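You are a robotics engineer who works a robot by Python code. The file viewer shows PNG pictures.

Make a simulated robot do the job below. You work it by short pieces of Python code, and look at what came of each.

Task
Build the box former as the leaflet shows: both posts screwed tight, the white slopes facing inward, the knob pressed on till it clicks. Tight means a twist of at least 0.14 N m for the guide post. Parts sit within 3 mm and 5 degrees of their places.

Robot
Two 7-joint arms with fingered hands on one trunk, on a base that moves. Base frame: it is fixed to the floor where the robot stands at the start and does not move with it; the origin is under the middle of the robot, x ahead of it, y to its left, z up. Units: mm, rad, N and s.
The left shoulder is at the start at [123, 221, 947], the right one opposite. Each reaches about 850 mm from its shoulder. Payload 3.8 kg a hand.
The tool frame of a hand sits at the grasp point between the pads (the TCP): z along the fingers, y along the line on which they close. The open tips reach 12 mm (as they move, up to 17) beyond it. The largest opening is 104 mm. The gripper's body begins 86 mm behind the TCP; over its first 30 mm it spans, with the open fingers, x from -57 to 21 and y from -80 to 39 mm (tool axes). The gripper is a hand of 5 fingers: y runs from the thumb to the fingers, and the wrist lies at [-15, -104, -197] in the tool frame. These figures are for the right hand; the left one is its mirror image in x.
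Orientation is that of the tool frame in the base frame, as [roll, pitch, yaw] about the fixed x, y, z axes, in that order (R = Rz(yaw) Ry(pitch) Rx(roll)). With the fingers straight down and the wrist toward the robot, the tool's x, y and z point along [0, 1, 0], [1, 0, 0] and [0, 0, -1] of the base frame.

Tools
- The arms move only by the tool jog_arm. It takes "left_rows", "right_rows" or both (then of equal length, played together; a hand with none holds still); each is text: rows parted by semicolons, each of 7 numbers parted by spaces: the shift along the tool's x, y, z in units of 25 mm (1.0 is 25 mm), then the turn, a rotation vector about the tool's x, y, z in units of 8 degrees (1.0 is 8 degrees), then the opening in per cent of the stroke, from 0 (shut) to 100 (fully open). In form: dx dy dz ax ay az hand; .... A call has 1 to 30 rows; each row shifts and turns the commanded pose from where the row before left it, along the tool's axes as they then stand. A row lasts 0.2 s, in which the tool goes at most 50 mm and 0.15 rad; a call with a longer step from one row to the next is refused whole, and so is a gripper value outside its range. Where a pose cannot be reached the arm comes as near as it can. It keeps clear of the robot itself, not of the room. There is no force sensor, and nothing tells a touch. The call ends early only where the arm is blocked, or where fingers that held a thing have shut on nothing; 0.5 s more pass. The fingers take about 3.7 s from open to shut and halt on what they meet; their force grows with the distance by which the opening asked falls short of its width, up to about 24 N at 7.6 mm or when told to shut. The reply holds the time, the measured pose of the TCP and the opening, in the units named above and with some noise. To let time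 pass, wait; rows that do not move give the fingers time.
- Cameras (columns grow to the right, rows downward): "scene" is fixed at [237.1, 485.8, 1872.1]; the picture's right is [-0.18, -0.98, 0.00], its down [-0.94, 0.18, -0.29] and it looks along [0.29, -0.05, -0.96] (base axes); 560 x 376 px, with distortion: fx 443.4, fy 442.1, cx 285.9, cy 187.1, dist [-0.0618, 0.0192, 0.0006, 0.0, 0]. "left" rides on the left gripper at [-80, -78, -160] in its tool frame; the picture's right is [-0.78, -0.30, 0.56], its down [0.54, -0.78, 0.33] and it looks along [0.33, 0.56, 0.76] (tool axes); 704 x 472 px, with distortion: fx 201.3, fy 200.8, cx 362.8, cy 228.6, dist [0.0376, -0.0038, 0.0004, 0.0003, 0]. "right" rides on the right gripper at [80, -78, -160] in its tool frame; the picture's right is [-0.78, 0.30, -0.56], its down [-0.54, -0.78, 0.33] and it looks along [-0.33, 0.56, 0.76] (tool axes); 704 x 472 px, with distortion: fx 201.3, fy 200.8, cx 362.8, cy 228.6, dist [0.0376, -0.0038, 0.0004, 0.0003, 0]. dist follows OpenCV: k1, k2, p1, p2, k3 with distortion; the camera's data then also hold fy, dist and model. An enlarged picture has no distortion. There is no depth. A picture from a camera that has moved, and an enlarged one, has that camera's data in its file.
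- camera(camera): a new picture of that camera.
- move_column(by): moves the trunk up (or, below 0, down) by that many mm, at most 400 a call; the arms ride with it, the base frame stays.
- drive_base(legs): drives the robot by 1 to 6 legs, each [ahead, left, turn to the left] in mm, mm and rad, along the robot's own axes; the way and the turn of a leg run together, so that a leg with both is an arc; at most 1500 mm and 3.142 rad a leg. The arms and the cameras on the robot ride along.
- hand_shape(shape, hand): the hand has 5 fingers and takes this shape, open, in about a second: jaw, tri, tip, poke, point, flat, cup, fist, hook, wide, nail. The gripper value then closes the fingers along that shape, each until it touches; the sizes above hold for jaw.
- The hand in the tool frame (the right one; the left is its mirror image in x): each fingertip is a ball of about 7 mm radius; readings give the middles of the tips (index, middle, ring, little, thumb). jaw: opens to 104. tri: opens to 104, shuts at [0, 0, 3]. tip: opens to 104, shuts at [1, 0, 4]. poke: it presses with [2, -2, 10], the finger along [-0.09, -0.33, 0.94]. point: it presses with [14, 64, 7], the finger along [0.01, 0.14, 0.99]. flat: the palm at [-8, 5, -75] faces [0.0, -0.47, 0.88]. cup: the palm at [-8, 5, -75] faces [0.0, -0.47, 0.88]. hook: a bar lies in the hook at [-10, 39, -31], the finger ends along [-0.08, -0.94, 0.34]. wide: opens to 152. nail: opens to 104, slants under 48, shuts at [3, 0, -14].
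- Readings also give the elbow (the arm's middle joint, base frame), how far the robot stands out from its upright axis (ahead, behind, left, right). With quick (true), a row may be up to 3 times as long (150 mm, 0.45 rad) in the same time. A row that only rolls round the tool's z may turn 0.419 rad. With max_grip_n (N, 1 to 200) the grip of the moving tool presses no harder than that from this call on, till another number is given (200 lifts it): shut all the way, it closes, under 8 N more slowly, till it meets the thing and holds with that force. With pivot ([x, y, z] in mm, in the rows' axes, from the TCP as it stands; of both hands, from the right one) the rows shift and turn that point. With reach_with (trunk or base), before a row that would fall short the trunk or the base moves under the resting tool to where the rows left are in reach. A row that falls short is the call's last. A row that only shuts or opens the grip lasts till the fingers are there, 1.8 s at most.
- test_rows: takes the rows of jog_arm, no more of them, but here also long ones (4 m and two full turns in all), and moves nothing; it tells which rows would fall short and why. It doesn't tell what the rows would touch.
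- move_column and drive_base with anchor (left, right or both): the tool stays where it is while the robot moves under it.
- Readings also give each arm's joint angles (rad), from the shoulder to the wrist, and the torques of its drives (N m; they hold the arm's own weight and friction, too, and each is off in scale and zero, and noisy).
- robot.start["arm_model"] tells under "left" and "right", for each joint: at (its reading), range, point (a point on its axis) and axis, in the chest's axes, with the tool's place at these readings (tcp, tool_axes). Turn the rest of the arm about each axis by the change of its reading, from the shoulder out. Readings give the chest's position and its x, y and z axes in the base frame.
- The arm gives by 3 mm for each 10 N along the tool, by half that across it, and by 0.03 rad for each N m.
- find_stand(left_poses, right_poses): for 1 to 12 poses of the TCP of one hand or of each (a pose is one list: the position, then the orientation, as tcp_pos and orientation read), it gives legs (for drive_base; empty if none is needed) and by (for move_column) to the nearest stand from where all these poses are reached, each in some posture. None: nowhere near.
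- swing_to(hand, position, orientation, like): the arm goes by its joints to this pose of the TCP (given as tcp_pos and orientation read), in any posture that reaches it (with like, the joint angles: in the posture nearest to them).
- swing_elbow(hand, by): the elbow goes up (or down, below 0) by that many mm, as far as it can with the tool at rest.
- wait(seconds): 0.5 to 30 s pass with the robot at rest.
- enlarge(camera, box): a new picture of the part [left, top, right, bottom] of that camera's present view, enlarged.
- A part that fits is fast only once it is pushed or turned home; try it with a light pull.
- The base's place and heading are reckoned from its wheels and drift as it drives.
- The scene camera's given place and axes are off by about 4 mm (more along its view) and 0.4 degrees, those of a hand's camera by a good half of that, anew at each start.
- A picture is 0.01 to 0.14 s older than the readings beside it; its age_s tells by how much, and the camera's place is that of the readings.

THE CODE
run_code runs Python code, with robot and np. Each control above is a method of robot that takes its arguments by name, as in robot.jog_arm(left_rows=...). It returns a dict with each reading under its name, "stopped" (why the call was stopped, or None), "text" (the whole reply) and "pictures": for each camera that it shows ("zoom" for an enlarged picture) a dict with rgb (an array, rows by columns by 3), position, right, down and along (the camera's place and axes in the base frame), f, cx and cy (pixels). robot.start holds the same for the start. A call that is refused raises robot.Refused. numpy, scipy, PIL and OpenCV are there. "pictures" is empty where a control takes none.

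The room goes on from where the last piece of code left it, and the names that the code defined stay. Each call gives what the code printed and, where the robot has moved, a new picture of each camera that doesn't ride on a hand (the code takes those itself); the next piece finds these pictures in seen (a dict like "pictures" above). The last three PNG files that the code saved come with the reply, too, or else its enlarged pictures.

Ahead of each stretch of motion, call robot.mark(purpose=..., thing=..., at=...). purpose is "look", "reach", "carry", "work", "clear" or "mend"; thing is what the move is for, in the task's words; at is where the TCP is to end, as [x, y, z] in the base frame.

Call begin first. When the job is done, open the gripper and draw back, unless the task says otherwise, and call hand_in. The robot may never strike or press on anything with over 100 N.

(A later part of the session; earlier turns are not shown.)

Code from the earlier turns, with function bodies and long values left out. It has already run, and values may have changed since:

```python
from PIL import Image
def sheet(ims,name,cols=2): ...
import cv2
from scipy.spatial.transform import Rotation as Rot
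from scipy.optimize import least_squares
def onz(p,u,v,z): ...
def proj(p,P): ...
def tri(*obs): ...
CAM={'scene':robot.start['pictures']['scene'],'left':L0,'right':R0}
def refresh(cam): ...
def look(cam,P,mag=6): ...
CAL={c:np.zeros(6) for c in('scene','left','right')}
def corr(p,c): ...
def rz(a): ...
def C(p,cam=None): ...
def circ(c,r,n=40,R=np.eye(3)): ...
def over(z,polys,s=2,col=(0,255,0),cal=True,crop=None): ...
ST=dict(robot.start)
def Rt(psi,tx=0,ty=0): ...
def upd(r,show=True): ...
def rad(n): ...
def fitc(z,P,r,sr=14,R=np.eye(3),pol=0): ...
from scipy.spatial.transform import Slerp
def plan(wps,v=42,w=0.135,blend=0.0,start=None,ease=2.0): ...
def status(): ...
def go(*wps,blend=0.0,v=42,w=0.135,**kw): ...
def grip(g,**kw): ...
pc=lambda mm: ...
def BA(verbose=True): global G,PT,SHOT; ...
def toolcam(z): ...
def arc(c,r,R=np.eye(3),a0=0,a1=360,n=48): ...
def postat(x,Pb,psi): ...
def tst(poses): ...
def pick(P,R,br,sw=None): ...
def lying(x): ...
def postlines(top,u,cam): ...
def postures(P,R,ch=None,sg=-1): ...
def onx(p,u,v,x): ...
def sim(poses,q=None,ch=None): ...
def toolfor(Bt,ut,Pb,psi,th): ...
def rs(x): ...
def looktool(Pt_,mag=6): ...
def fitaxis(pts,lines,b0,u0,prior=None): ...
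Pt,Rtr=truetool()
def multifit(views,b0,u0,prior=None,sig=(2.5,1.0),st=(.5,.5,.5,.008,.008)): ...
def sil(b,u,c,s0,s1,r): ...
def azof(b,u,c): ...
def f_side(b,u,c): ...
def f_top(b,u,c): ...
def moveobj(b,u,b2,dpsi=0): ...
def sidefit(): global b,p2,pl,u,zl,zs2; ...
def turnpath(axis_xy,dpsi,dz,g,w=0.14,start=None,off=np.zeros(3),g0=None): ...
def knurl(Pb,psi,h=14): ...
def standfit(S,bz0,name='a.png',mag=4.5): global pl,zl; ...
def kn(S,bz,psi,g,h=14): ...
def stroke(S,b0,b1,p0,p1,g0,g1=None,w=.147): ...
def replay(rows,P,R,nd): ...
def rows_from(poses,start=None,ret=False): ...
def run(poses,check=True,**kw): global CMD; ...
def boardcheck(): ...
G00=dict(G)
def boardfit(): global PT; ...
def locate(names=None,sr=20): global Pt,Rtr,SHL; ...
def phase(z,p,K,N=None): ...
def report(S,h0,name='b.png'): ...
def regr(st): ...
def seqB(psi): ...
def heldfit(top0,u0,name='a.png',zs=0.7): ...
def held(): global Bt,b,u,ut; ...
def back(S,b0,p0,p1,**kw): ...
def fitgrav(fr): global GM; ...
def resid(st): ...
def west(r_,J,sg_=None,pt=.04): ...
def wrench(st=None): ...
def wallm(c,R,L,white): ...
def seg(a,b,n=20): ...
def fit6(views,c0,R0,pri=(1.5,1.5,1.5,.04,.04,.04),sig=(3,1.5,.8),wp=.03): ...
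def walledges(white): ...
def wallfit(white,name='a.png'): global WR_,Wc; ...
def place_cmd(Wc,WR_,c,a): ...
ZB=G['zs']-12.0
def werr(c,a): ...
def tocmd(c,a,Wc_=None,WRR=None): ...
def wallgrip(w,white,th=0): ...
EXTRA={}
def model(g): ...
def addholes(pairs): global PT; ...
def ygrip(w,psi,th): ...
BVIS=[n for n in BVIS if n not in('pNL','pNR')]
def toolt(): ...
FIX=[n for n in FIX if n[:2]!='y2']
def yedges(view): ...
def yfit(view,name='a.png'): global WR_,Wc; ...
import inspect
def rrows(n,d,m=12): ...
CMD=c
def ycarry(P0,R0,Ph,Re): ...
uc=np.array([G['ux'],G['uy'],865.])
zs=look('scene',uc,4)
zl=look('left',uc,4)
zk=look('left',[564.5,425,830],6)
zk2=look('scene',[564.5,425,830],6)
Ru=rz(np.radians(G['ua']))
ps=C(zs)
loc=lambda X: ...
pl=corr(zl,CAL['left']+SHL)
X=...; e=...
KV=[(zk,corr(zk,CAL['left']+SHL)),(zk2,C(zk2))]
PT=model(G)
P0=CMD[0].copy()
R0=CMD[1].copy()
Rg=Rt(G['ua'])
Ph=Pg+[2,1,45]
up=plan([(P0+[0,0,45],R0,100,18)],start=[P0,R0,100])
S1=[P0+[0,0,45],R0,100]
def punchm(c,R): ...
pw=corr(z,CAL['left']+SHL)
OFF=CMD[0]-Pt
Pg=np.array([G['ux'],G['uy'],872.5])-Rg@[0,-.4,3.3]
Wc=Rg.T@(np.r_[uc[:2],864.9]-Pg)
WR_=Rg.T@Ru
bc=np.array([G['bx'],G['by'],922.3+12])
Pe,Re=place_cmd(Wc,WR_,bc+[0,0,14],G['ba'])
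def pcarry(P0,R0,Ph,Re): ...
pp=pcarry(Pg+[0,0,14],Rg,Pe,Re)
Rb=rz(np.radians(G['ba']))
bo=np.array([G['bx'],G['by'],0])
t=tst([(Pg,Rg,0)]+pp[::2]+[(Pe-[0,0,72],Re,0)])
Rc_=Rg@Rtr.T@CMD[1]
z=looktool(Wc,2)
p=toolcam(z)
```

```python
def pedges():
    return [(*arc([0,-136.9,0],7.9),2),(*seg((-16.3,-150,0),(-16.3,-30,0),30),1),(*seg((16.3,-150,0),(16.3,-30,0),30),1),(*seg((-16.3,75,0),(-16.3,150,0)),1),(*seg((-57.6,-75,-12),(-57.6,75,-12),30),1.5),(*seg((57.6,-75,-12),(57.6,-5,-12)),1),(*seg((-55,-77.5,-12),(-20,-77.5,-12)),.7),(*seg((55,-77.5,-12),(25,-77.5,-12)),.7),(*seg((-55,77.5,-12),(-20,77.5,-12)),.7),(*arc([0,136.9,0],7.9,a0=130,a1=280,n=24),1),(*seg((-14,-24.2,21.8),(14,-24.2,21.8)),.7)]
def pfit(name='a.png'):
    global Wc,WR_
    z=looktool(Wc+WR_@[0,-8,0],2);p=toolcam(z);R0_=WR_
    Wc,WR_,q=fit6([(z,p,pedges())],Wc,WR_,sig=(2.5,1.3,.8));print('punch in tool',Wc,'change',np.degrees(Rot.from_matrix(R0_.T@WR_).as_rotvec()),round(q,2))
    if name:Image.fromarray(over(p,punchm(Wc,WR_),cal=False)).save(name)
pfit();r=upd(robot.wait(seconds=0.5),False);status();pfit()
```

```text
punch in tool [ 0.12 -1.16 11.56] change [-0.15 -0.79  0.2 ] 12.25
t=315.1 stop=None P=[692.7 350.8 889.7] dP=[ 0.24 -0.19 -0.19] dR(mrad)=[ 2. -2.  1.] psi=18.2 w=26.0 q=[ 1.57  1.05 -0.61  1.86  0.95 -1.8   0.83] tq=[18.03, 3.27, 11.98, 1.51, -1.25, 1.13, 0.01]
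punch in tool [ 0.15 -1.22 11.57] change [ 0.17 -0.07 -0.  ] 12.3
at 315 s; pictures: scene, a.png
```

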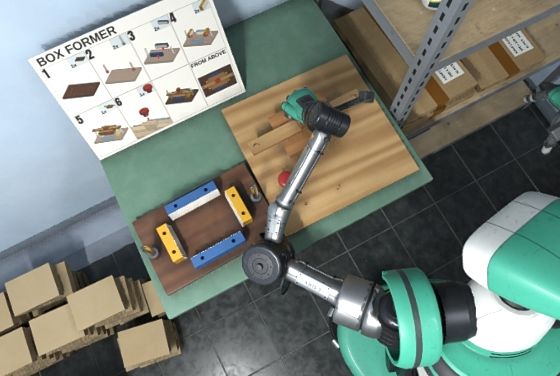

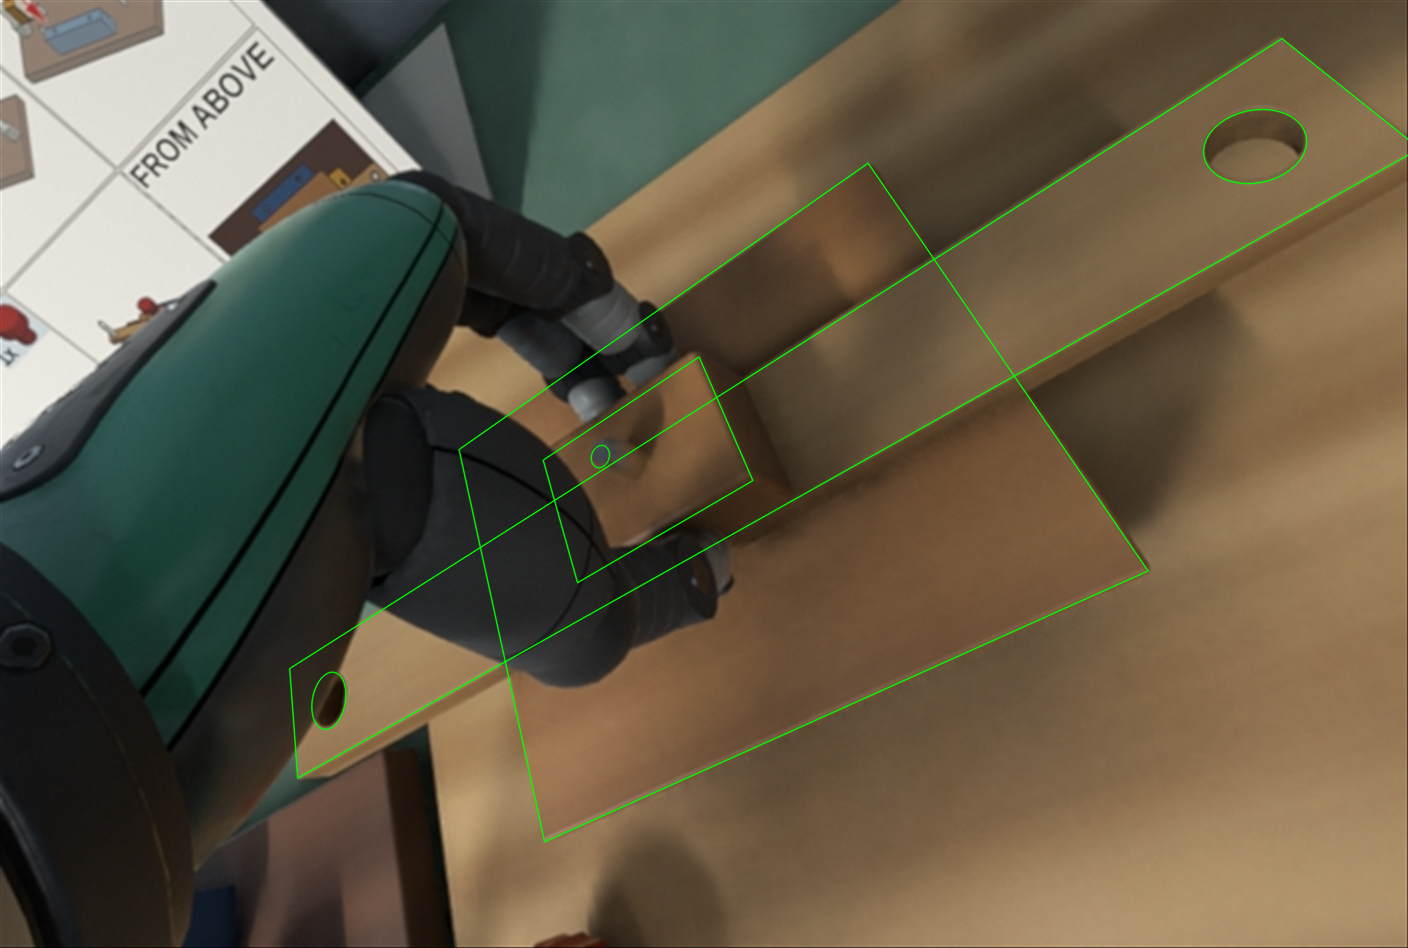

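```python
Pe,Re=place_cmd(Wc,WR_,bc+[0,0,14],G['ba'])
run(pcarry(CMD[0],CMD[1],Pe+[2,.7,0],Re))
print(wrench());boardfit();locate();pfit()
def perr():
    c=Pt+Rtr@Wc;R=Rtr@WR_;Rb=rz(np.radians(G['ba']))
    for s,n in((1,'postL'),(-1,'postR')): print(n,'hole bottom - tip',Rb.T@(c+R@[0,s*136.9,-12]-PT[n]))
    print('rot',np.degrees(Rot.from_matrix(Rb.T@R).as_rotvec()))
    return c,R
c_,R_=perr()
refresh('scene');z=look('scene',c_,3.2);Image.fromarray(over(z,punchm(c_,R_),2)).save('b.png')
```

```text
t=320.9 stop=None P=[487.8 632.7 961.4] dP=[-0.84 -0.44  1.47] dR(mrad)=[ 0. -6. -5.] psi=19.1 w=25.6 q=[ 1.91  1.98 -0.88  1.71  1.6  -1.55  0.16] tq=[3.17, 0.55, 12.88, -0.23, -0.23, 1.48, 0.01]
[-1.08 -0.42  8.01  0.   -0.   -0.  ]
board moved [-4.03 -9.76  1.8 ] n 2 res 0.33
used ['bNL', 'bNR', 'yR2'] res 0.8 sh [-0.34 -0.01  0.14  0.67 -0.24  1.13] true [487.19 632.49 961.01] true-cmd [-1.45 -0.65  1.08] rot [ 1. -4. -7.]
punch in tool [-0.13 -1.42 11.32] change [0.11 0.42 0.21] 14.46
postL hole bottom - tip [ 0.45 -0.13 15.63]
postR hole bottom - tip [ 0.26 -0.37 15.18]
rot [ 0.09  0.18 -0.04]
at 321 s; pictures: scene, a.png, b.png
```

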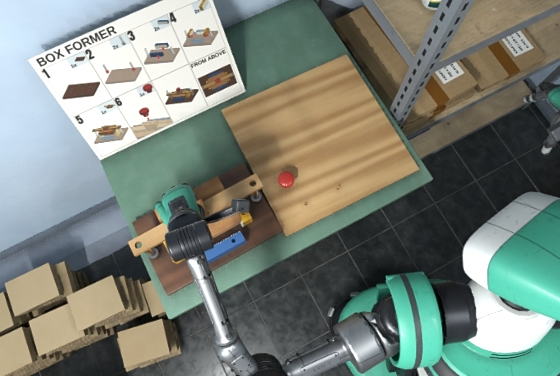

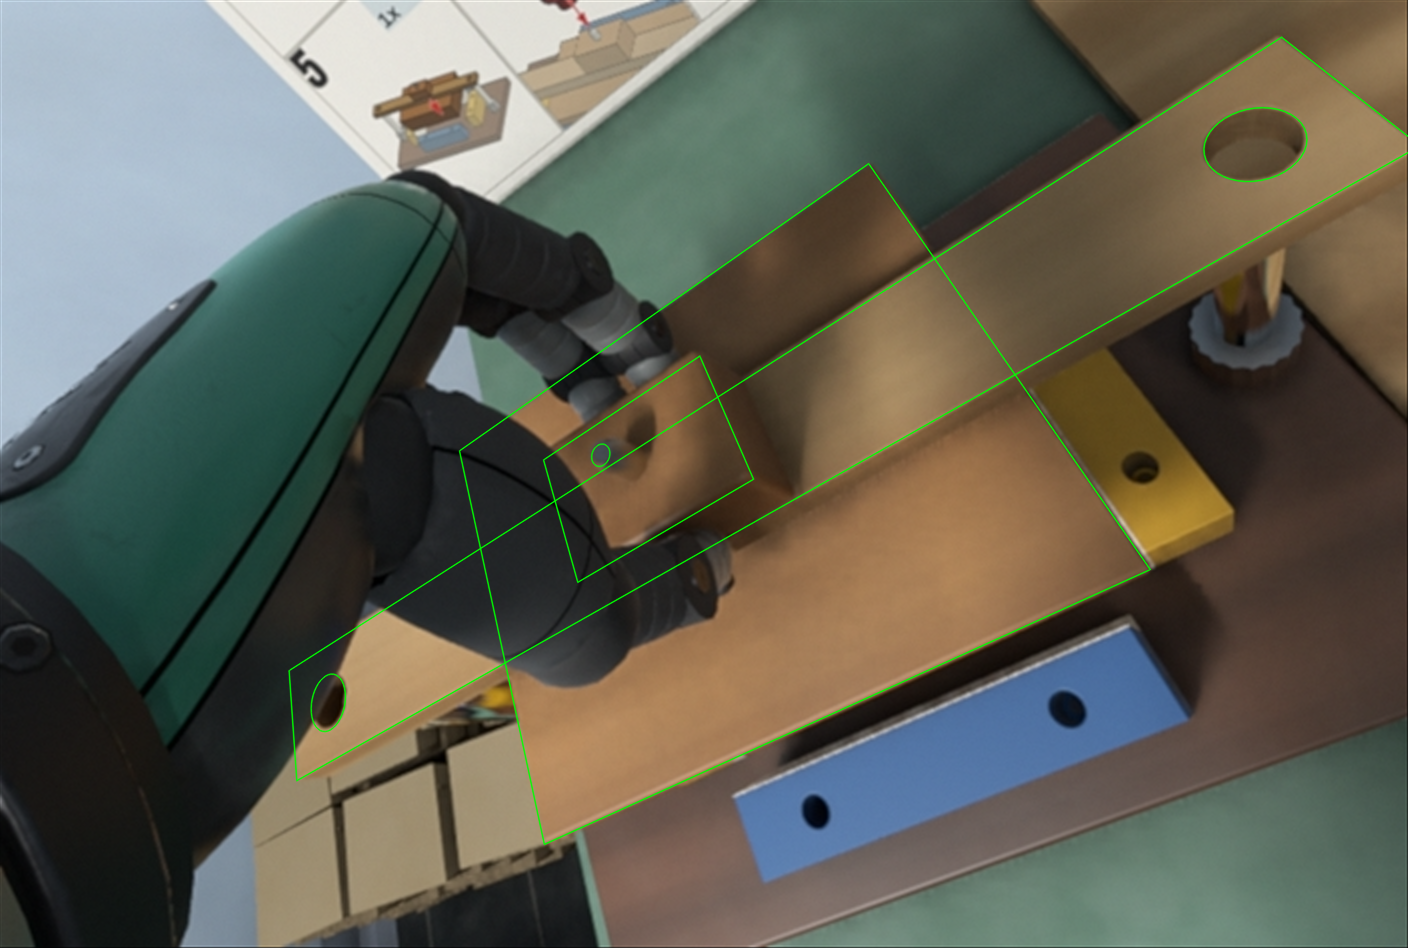

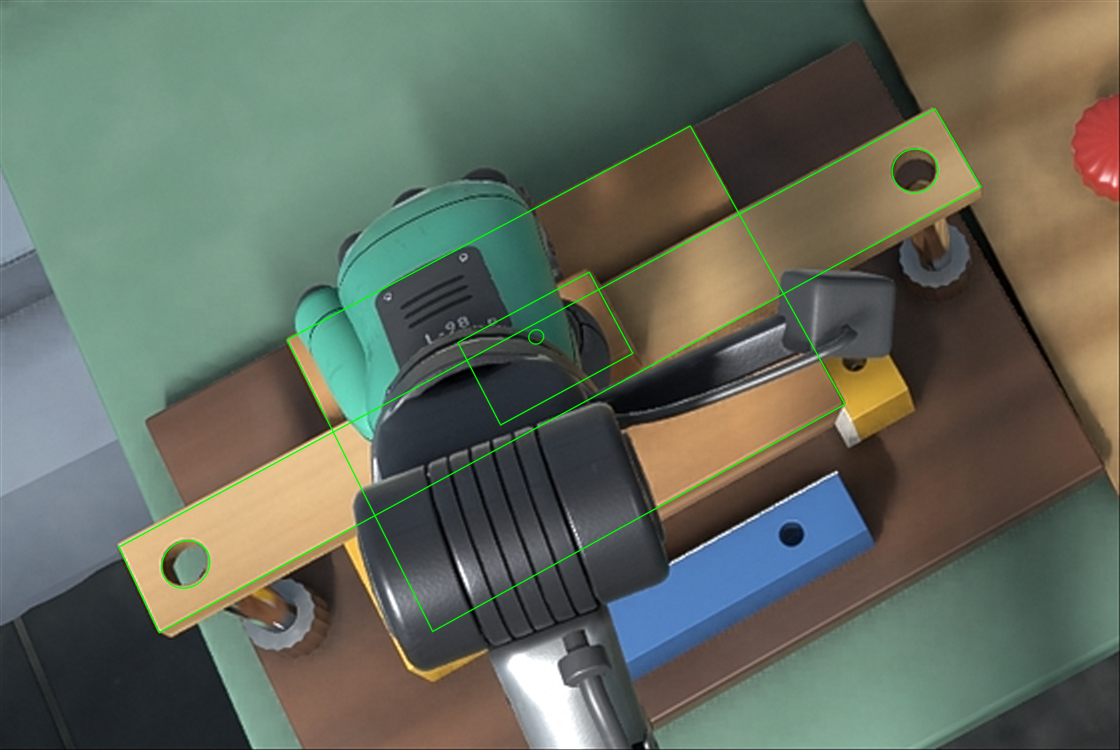

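```python
G['bx'],G['by'],G['ba']=np.array([G00['bx'],G00['by'],G00['ba']])+[-4.04,-9.66,1.92];PT=model(G);locate();perr()
P,R=tocmd(np.array([G['bx'],G['by'],922.3+12]),G['ba']);print(P,CMD[0])
go((P+[0,0,4],R,0,7),(P-[0,0,18],R,0,5));w_=wrench();print(w_)
if w_[2]>0:
    go((P-[0,0,46],R,0,7),(P-[0,0,57.5],R,0,4));print(wrench())
locate([n for n in FIX if n!='postR']);pfit();c_,R_=perr();print('bar top',c_,'want',ZB+55.6)
refresh('scene');z=look('scene',c_,3.2);Image.fromarray(over(z,punchm(c_,R_),2)).save('b.png')
```

```text
used ['bNL', 'bNR', 'yR2'] res 0.6 sh [-0.34 -0.05  0.24  0.15 -0.64 -0.02] true [487.17 632.58 960.95] true-cmd [-1.47 -0.57  1.02] rot [ 1. -4. -5.]
postL hole bottom - tip [ 0.55 -0.15 15.55]
postR hole bottom - tip [ 0.13 -0.39 15.14]
rot [ 0.09  0.17 -0.09]
[488.08 633.35 944.59] [488.64 633.14 959.93]
t=322.8 stop=None P=[487.  631.1 928.2] dP=[-1.09 -2.33  1.76] dR(mrad)=[ 0. -2. -6.] psi=19.1 w=25.6 q=[ 1.92  2.05 -1.    1.78  1.62 -1.44  0.16] tq=[3.75, 1.13, 13.35, -0.4, -0.12, 1.6, -0.01]
[-1.4  -0.63  9.09 -0.   -0.01 -0.04]
t=324.8 stop=None P=[486.6 631.9 889.2] dP=[-1.55 -1.48  2.27] dR(mrad)=[ 1. -4. -6.] psi=19.1 w=25.5 q=[ 1.95  2.11 -1.12  1.85  1.61 -1.33  0.16] tq=[2.21, 1.09, 11.72, -0.89, -0.32, 1.12, -0.09]
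[-1.81  0.57  4.79 -0.01 -0.01 -0.04]
used ['bFR', 'bNL', 'bNR', 'yL2', 'yR2'] res 1.3 sh [ 0.17 -0.77 -0.39 -0.09  0.15 -1.39] true [486.49 632.48 890.03] true-cmd [-1.66 -0.9   3.1 ] rot [ 2. -2. -7.]
punch in tool [ 0.04 -1.33 11.34] change [-0.15 -0.89  0.06] 13.39
postL hole bottom - tip [  0.05   0.13 -55.71]
postR hole bottom - tip [ -0.11  -0.11 -55.49]
rot [-0.05 -0.81 -0.03]
bar top [485.12 632.05 878.7 ] want 877.9464241787502
at 325 s; pictures: scene, a.png, b.png
```

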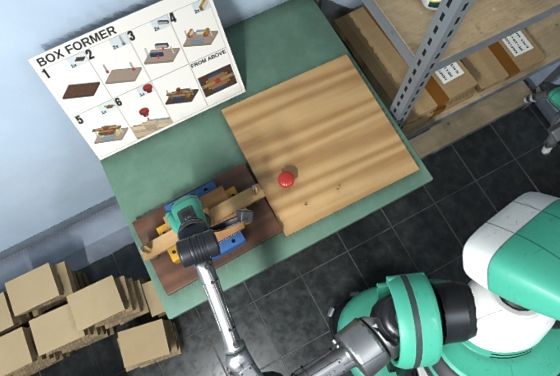

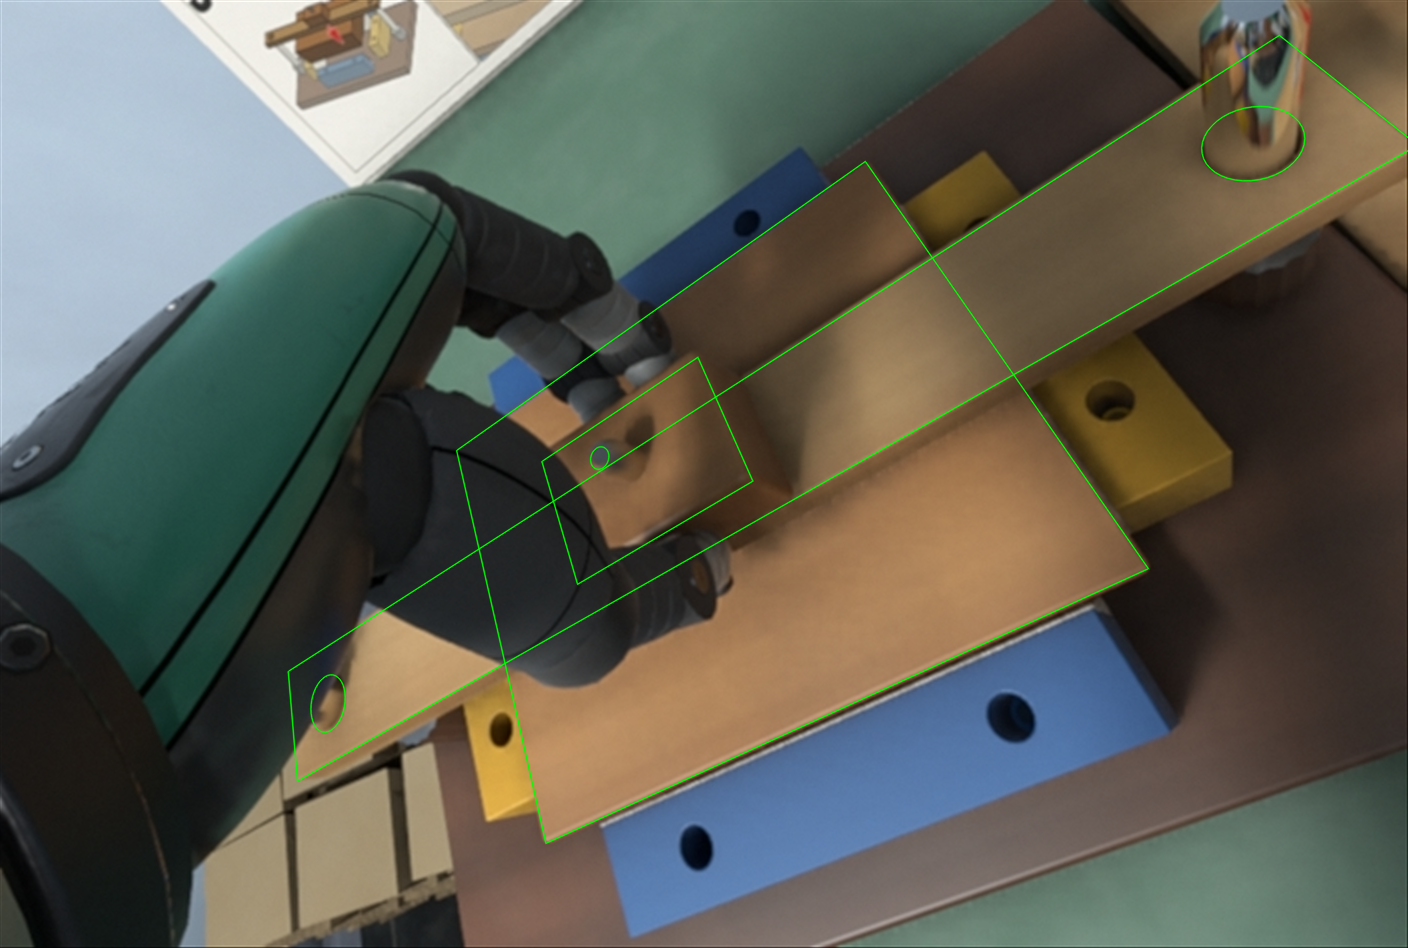

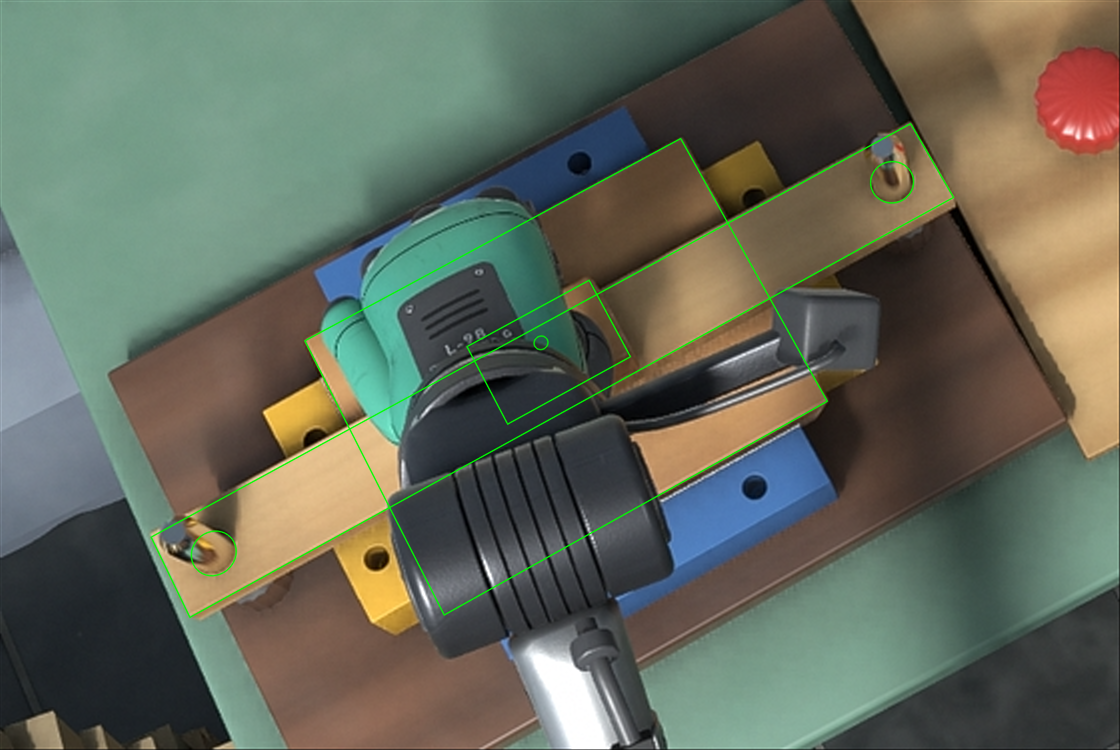

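```python
z3=look('scene',[564.5,425,835],6);KV2=KV+[(z3,C(z3))]
def redm(z):
    im=z['rgb'].astype(float);r=(im[...,0]-im[...,1])/(im[...,0]+im[...,1]+10)
    m=(r>.27).astype(np.uint8);m=cv2.morphologyEx(m,cv2.MORPH_CLOSE,np.ones((3,3),np.uint8))
    cs,_=cv2.findContours(m,cv2.RETR_EXTERNAL,cv2.CHAIN_APPROX_NONE);return max(cs,key=cv2.contourArea)[:,0].astype(float)
def star(c,r,ph,R=np.eye(3),n=18,k=.945):
    t=np.radians(ph)+np.arange(2*n+1)*np.pi/n;rr=r*np.where(np.arange(2*n+1)%2,k,1);return np.array(c)+np.c_[rr*np.cos(t),rr*np.sin(t),0*t]@R.T
pk=KV[0][1]
far=np.array([(1088,47),(1152,49),(1210,68),(1255,104),(1276,152),(1027,59),(972,83),(927,120),(898,165),(888,213)])-[704,0]
nb=np.array([(1047,368),(1113,362),(1178,343),(1230,303),(987,358),(937,330)])-[704,0]
cs=redm(z3);hull=cv2.convexHull(cs.astype(np.float32))[:,0];hull=hull[hull[:,1]<cs[:,1].mean()+8]
def rs(x):
    A=proj(pk,star([x[0],x[1],x[2]],x[4],x[5])[::2]);B=proj(pk,star([x[0],x[1],x[3]],x[4],x[5])[::2]);o=[]
    for pts,Q in((far,A),(nb,B)):
        for p_ in pts: o+=list(Q[np.argmin(np.linalg.norm(Q-p_,axis=1))]-p_)
    for u,v in hull:o.append((np.linalg.norm(onz(C(z3),u,v,x[2])[:2]-x[:2])+.3-x[4])*3)
    return o
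best=min((least_squares(rs,[564.5,425,840,828,21,ph],loss='soft_l1') for ph in range(0,20,4)),key=lambda o:o.cost);KX=best.x;print(KX,best.cost,np.abs(best.fun).max())
kp=lambda x:[star([x[0],x[1],x[2]],x[4],x[5]),star([x[0],x[1],x[3]],x[4],x[5]),circ([x[0],x[1],809.3],11)]
sheet([over(pk,kp(KX),1,cal=False),over(z3,kp(KX),4,crop=(KX[:3],352,236))],'a.png')
refresh('left');Image.fromarray(CAM['left']['rgb']).resize((1408,944),Image.LANCZOS).save('b.png')
```

```text
[563.14 424.   840.62 827.63  20.33  18.31] 28.83090985887224 3.7252539195521877
at 325 s; pictures: a.png, b.png
```

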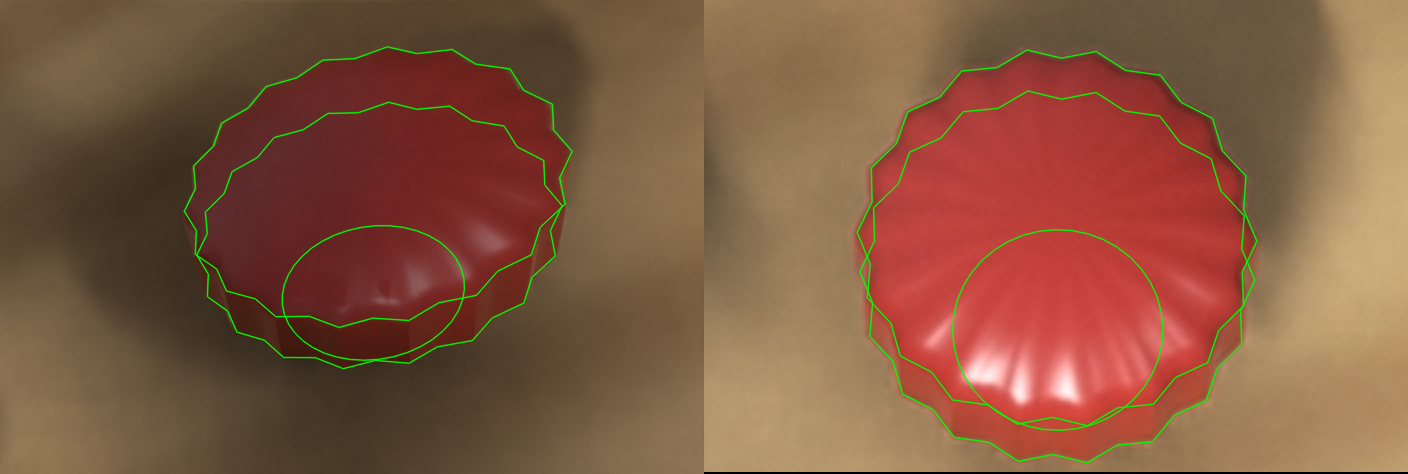

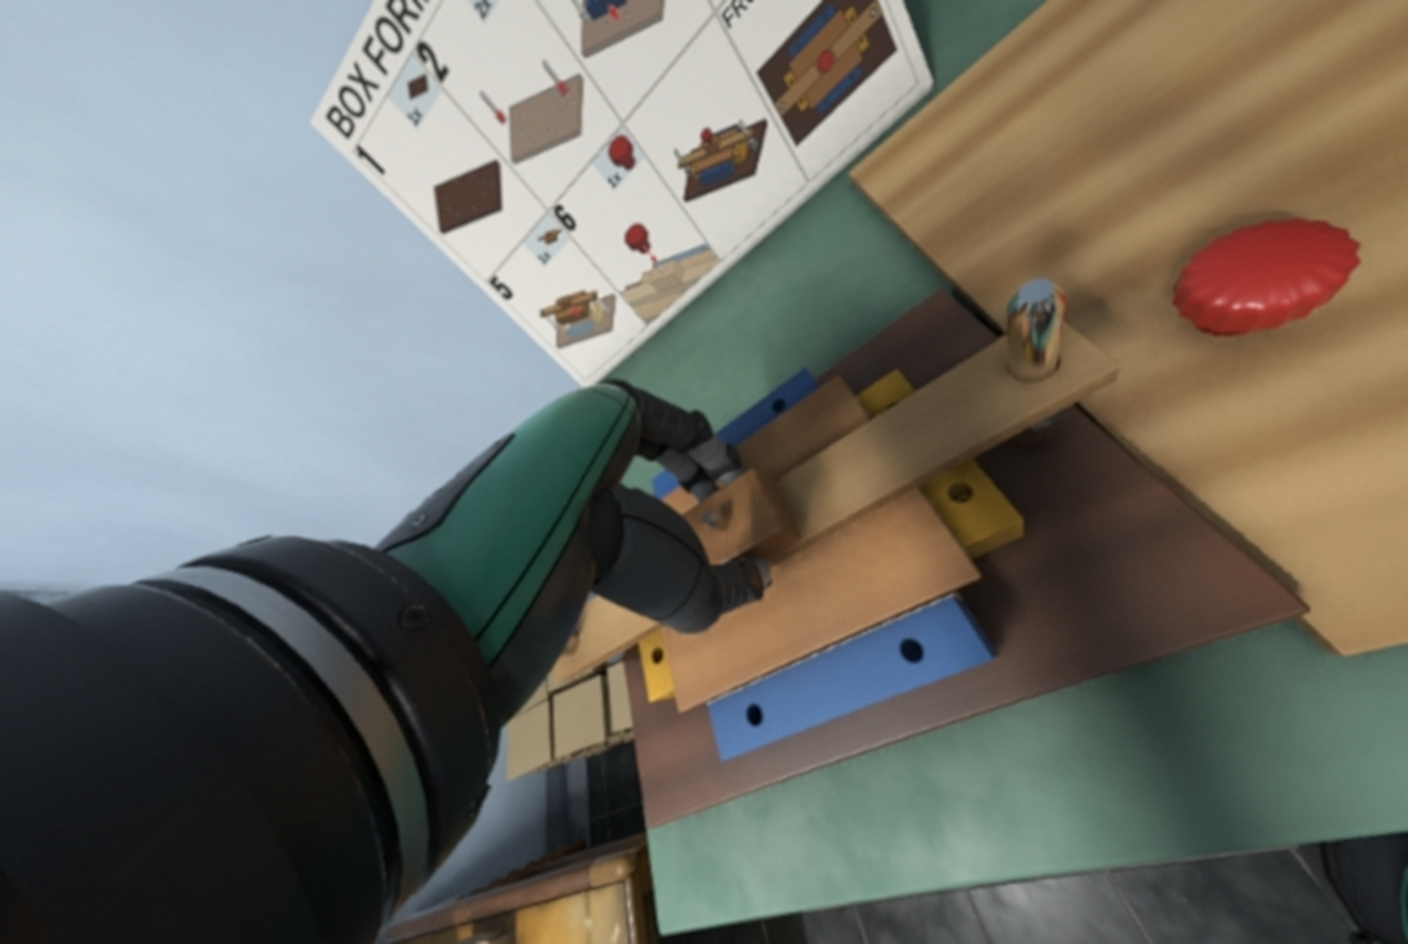

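```python
P0=CMD[0].copy();R0=CMD[1].copy();g=pc(58)
Rg=Rt(28.3);Pg=np.array([KX[0],KX[1],835.0])-Rg@[0,-.4,3.5];Ph=Pg+[2,1,40]
up=plan([(P0+[0,0,45],R0,g,18)],start=[P0,R0,g]);S1=[P0+[0,0,45],R0,g]
sl=Slerp([0,1],Rot.from_matrix([R0,Rg]))
pp=plan([(np.r_[P0[:2]*.75+Ph[:2]*.25,958],sl(.25).as_matrix(),g),(np.r_[P0[:2]*.15+Ph[:2]*.85,955],sl(.85).as_matrix(),g),(np.r_[Ph[:2],925],Rg,g,30),(Ph,Rg,g,18)],blend=1.0,start=S1)
Rb=rz(np.radians(G['ba']));bo=np.array([G['bx'],G['by'],0])
print(np.round([Rb.T@(p[0]-bo) for p in pp]).T);t=tst(up+pp+[(Pg,Rg,50)]);assert t=='ok',t
robot.mark(purpose='clear',thing='punch',at=[float(v) for v in S1[0]])
grip(g);run(up)
robot.mark(purpose='reach',thing='knob',at=[float(v) for v in Pg])
run(pp)
BVIS[:]=['bFL','bFR','bNL','bNR','yL2','yR2','postR'];FIX[:]=['bFL','bFR','bNL','bNR','yL2','yR2','yR1','postR']
boardfit();locate()
z=look('left',KX[:3],4);pw=corr(z,CAL['left']+SHL)
Image.fromarray(over(pw,kp(KX),cal=False)).save('a.png')
c_=np.r_[G['bx'],G['by'],ZB+55.6];z=look('scene',c_,3.2);Image.fromarray(over(z,punchm(c_,Rb),2)).save('b.png');print(ST['left_fingertips'])
```

```text
[[   3.    4.    4.    5.    5.    6.    6.    6.    6.    6.    6.]
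 [  -9.  -37.  -76. -116. -156. -190. -212. -221. -222. -222. -222.]
 [ 936.  948.  956.  957.  955.  948.  932.  913.  896.  883.  878.]]
t=327.0 stop=None P=[487.2 633.4 887.8] dP=[-0.95  0.02  0.87] dR(mrad)=[ 0. -2. -6.] psi=19.1 w=58.6 q=[ 1.95  2.12 -1.13  1.85  1.61 -1.32  0.16] tq=[0.34, 0.06, 10.21, -0.28, -0.31, 0.9, -0.01]
t=328.5 stop=None P=[486.3 633.7 932.9] dP=[-1.85  0.24  0.96] dR(mrad)=[ 0. -2. -6.] psi=19.1 w=58.6 q=[ 1.92  2.04 -0.98  1.77  1.62 -1.45  0.16] tq=[0.8, 0.45, 10.35, -0.37, -0.29, 0.76, -0.08]
t=331.1 stop=None P=[563.8 425.  877.8] dP=[-1.51 -0.33 -0.87] dR(mrad)=[ 4.  0. -4.] psi=28.1 w=58.7 q=[ 1.7   1.73 -0.84  2.25  1.31 -1.57  1.06] tq=[6.23, 2.56, 9.09, -1.2, -0.95, 0.52, -0.02]
board moved [-4.06 -9.62  1.91] n 7 res 0.37
used ['bNR', 'yR2'] res 0.7 sh [-0.33  0.27 -0.43 -0.91 -0.84 -0.27] true [562.89 424.69 878.83] true-cmd [-2.42 -0.64  0.16] rot [ 6.  1. -2.]
[[-7.3, 36.1, 3.9], [8.1, 37.0, 3.6], [25.5, -6.3, -55.2], [37.1, -7.5, -62.3], [0.9, -36.0, 2.2]]
at 331 s; pictures: scene, a.png, b.png
```

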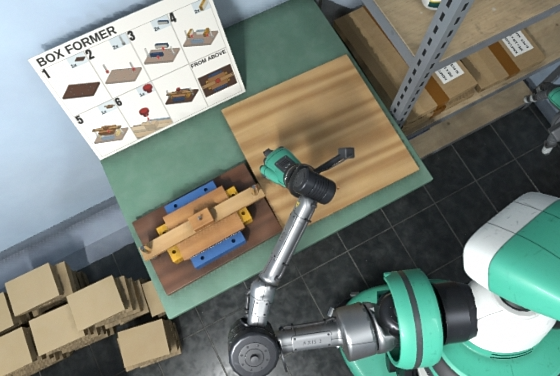

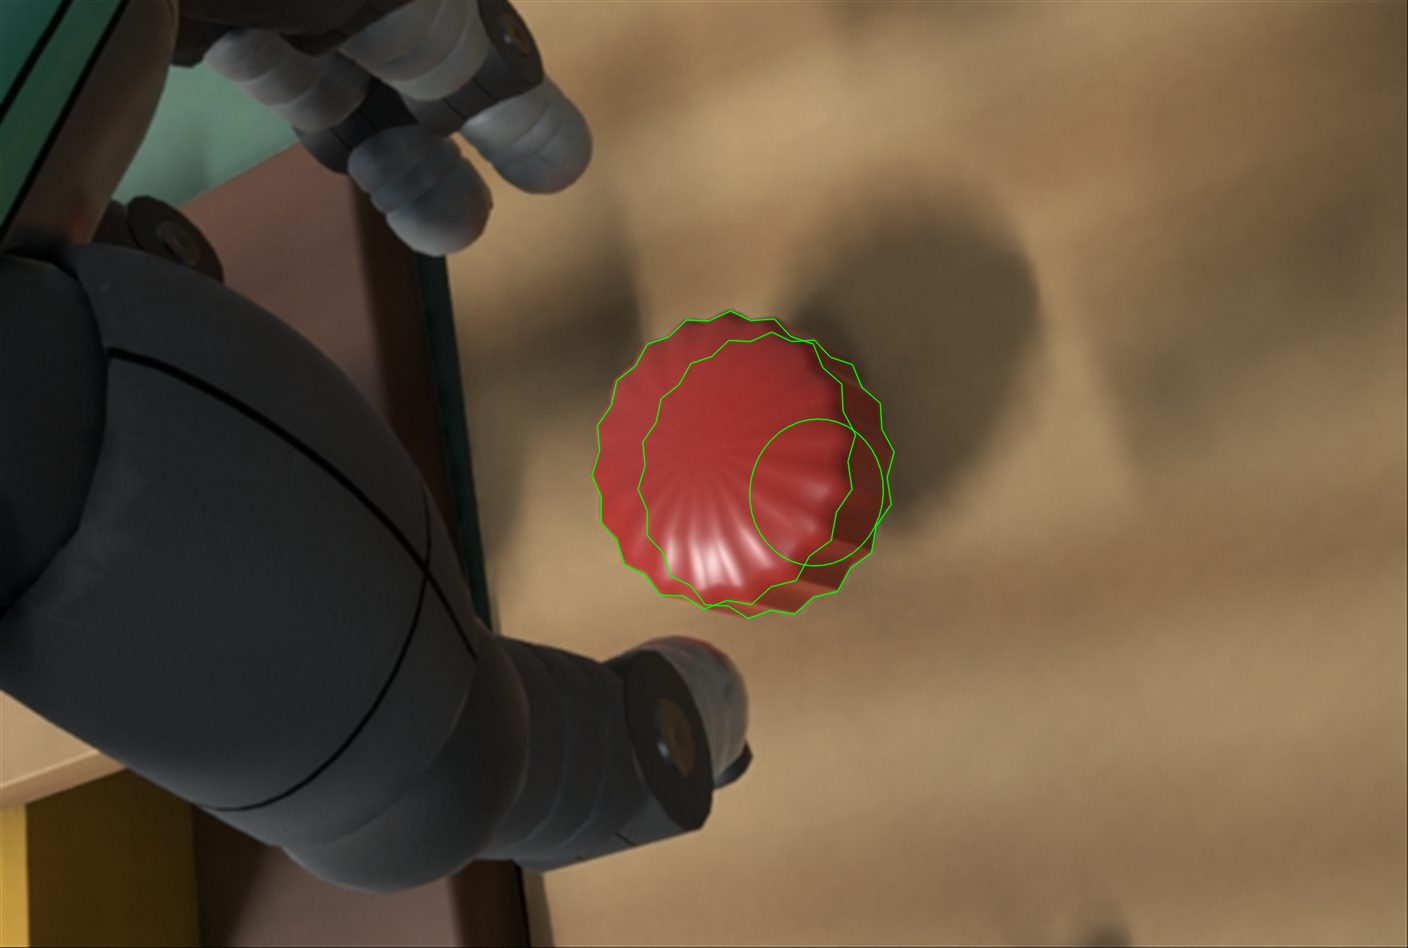

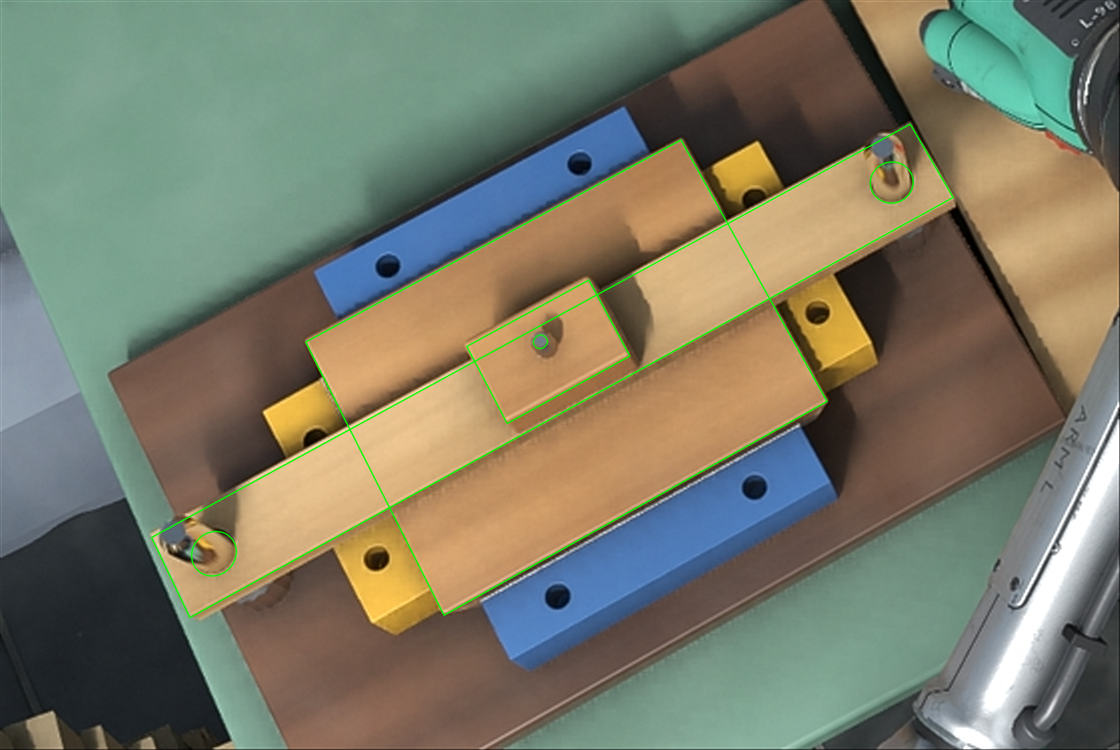

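```python
pin=np.r_[G['bx'],G['by'],ZB+55.6+36.2];z=look('scene',pin);uv,s,q,_,_=fitc(z,pin,2.4,8,pol=1);PIN=onz(C(z),*uv,pin[2]);print('pin',PIN,Rb.T@(PIN-pin),s,q)
OFF=CMD[0]-Pt;Rc_=Rg@Rtr.T@CMD[1]
go((Pg+OFF-[0,0,.5],Rc_,pc(54),14));print(wrench())
grip(0,max_grip_n=18);print(wrench(),ST['left_fingertips'])
robot.mark(purpose='carry',thing='knob',at=[float(PIN[0]),float(PIN[1]),float(Pg[2]-809.3+900)])
go((CMD[0]+[0,0,18],CMD[1],0,7));print(wrench(),ST['left_fingertips'])
Wc=Rg.T@(KX[:3]-Pg);WR_=Rg.T.copy()
def knobm(c,R): return [star(c,KX[4],KX[5],R),star(c+R@[0,0,-13],KX[4],KX[5],R),circ(c+R@[0,0,-31.3],11,R=R)]
z=looktool(Wc+[0,0,10],5);p=toolcam(z)
Image.fromarray(over(p,knobm(Wc,WR_),cal=False)).save('a.png');Image.fromarray(over(p,[],cal=False)).save('b.png')
```

```text
pin [485.6  632.06 914.15] [ 0.32 -0.26  0.  ] 1.0247010973750539 1.6269264632767866
t=332.5 stop=None P=[564.1 424.3 837.3] dP=[-1.91 -0.74 -0.37] dR(mrad)=[-1. -5. -5.] psi=28.1 w=54.9 q=[ 1.69  1.79 -0.98  2.3   1.25 -1.45  1.1 ] tq=[5.54, 1.99, 9.05, -1.15, -1.0, 0.51, -0.05]
[ 0.92  0.15 -1.48 -0.   -0.   -0.01]
t=334.5 stop=None P=[564.5 424.3 837.3] dP=[-1.51 -0.74 -0.37] dR(mrad)=[-1. -5. -5.] psi=28.1 w=30.8 q=[ 1.69  1.79 -0.98  2.3   1.25 -1.45  1.1 ] tq=[5.86, 2.68, 8.98, -0.99, -0.82, 0.36, -0.04]
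[-0.57 -0.1  -0.74 -0.01 -0.    0.03] [[-9.0, 20.9, 3.6], [7.2, 20.8, 4.6], [25.2, -6.9, -60.7], [36.1, -8.0, -67.1], [-0.3, -26.2, 3.1]]
t=335.9 stop=None P=[564.5 424.6 856. ] dP=[-1.48 -0.55  0.33] dR(mrad)=[-1. -5. -5.] psi=28.1 w=30.9 q=[ 1.71  1.77 -0.93  2.28  1.28 -1.5   1.08] tq=[6.8, 1.87, 9.8, -1.29, -0.89, 0.35, -0.08]
[-1.24 -0.03  1.36 -0.01  0.   -0.01] [[-9.0, 20.9, 3.6], [9.9, 21.0, 3.1], [25.2, -3.4, -66.0], [37.9, -5.0, -70.5], [-0.3, -26.2, 3.1]]
at 336 s; pictures: scene, a.png, b.png
```

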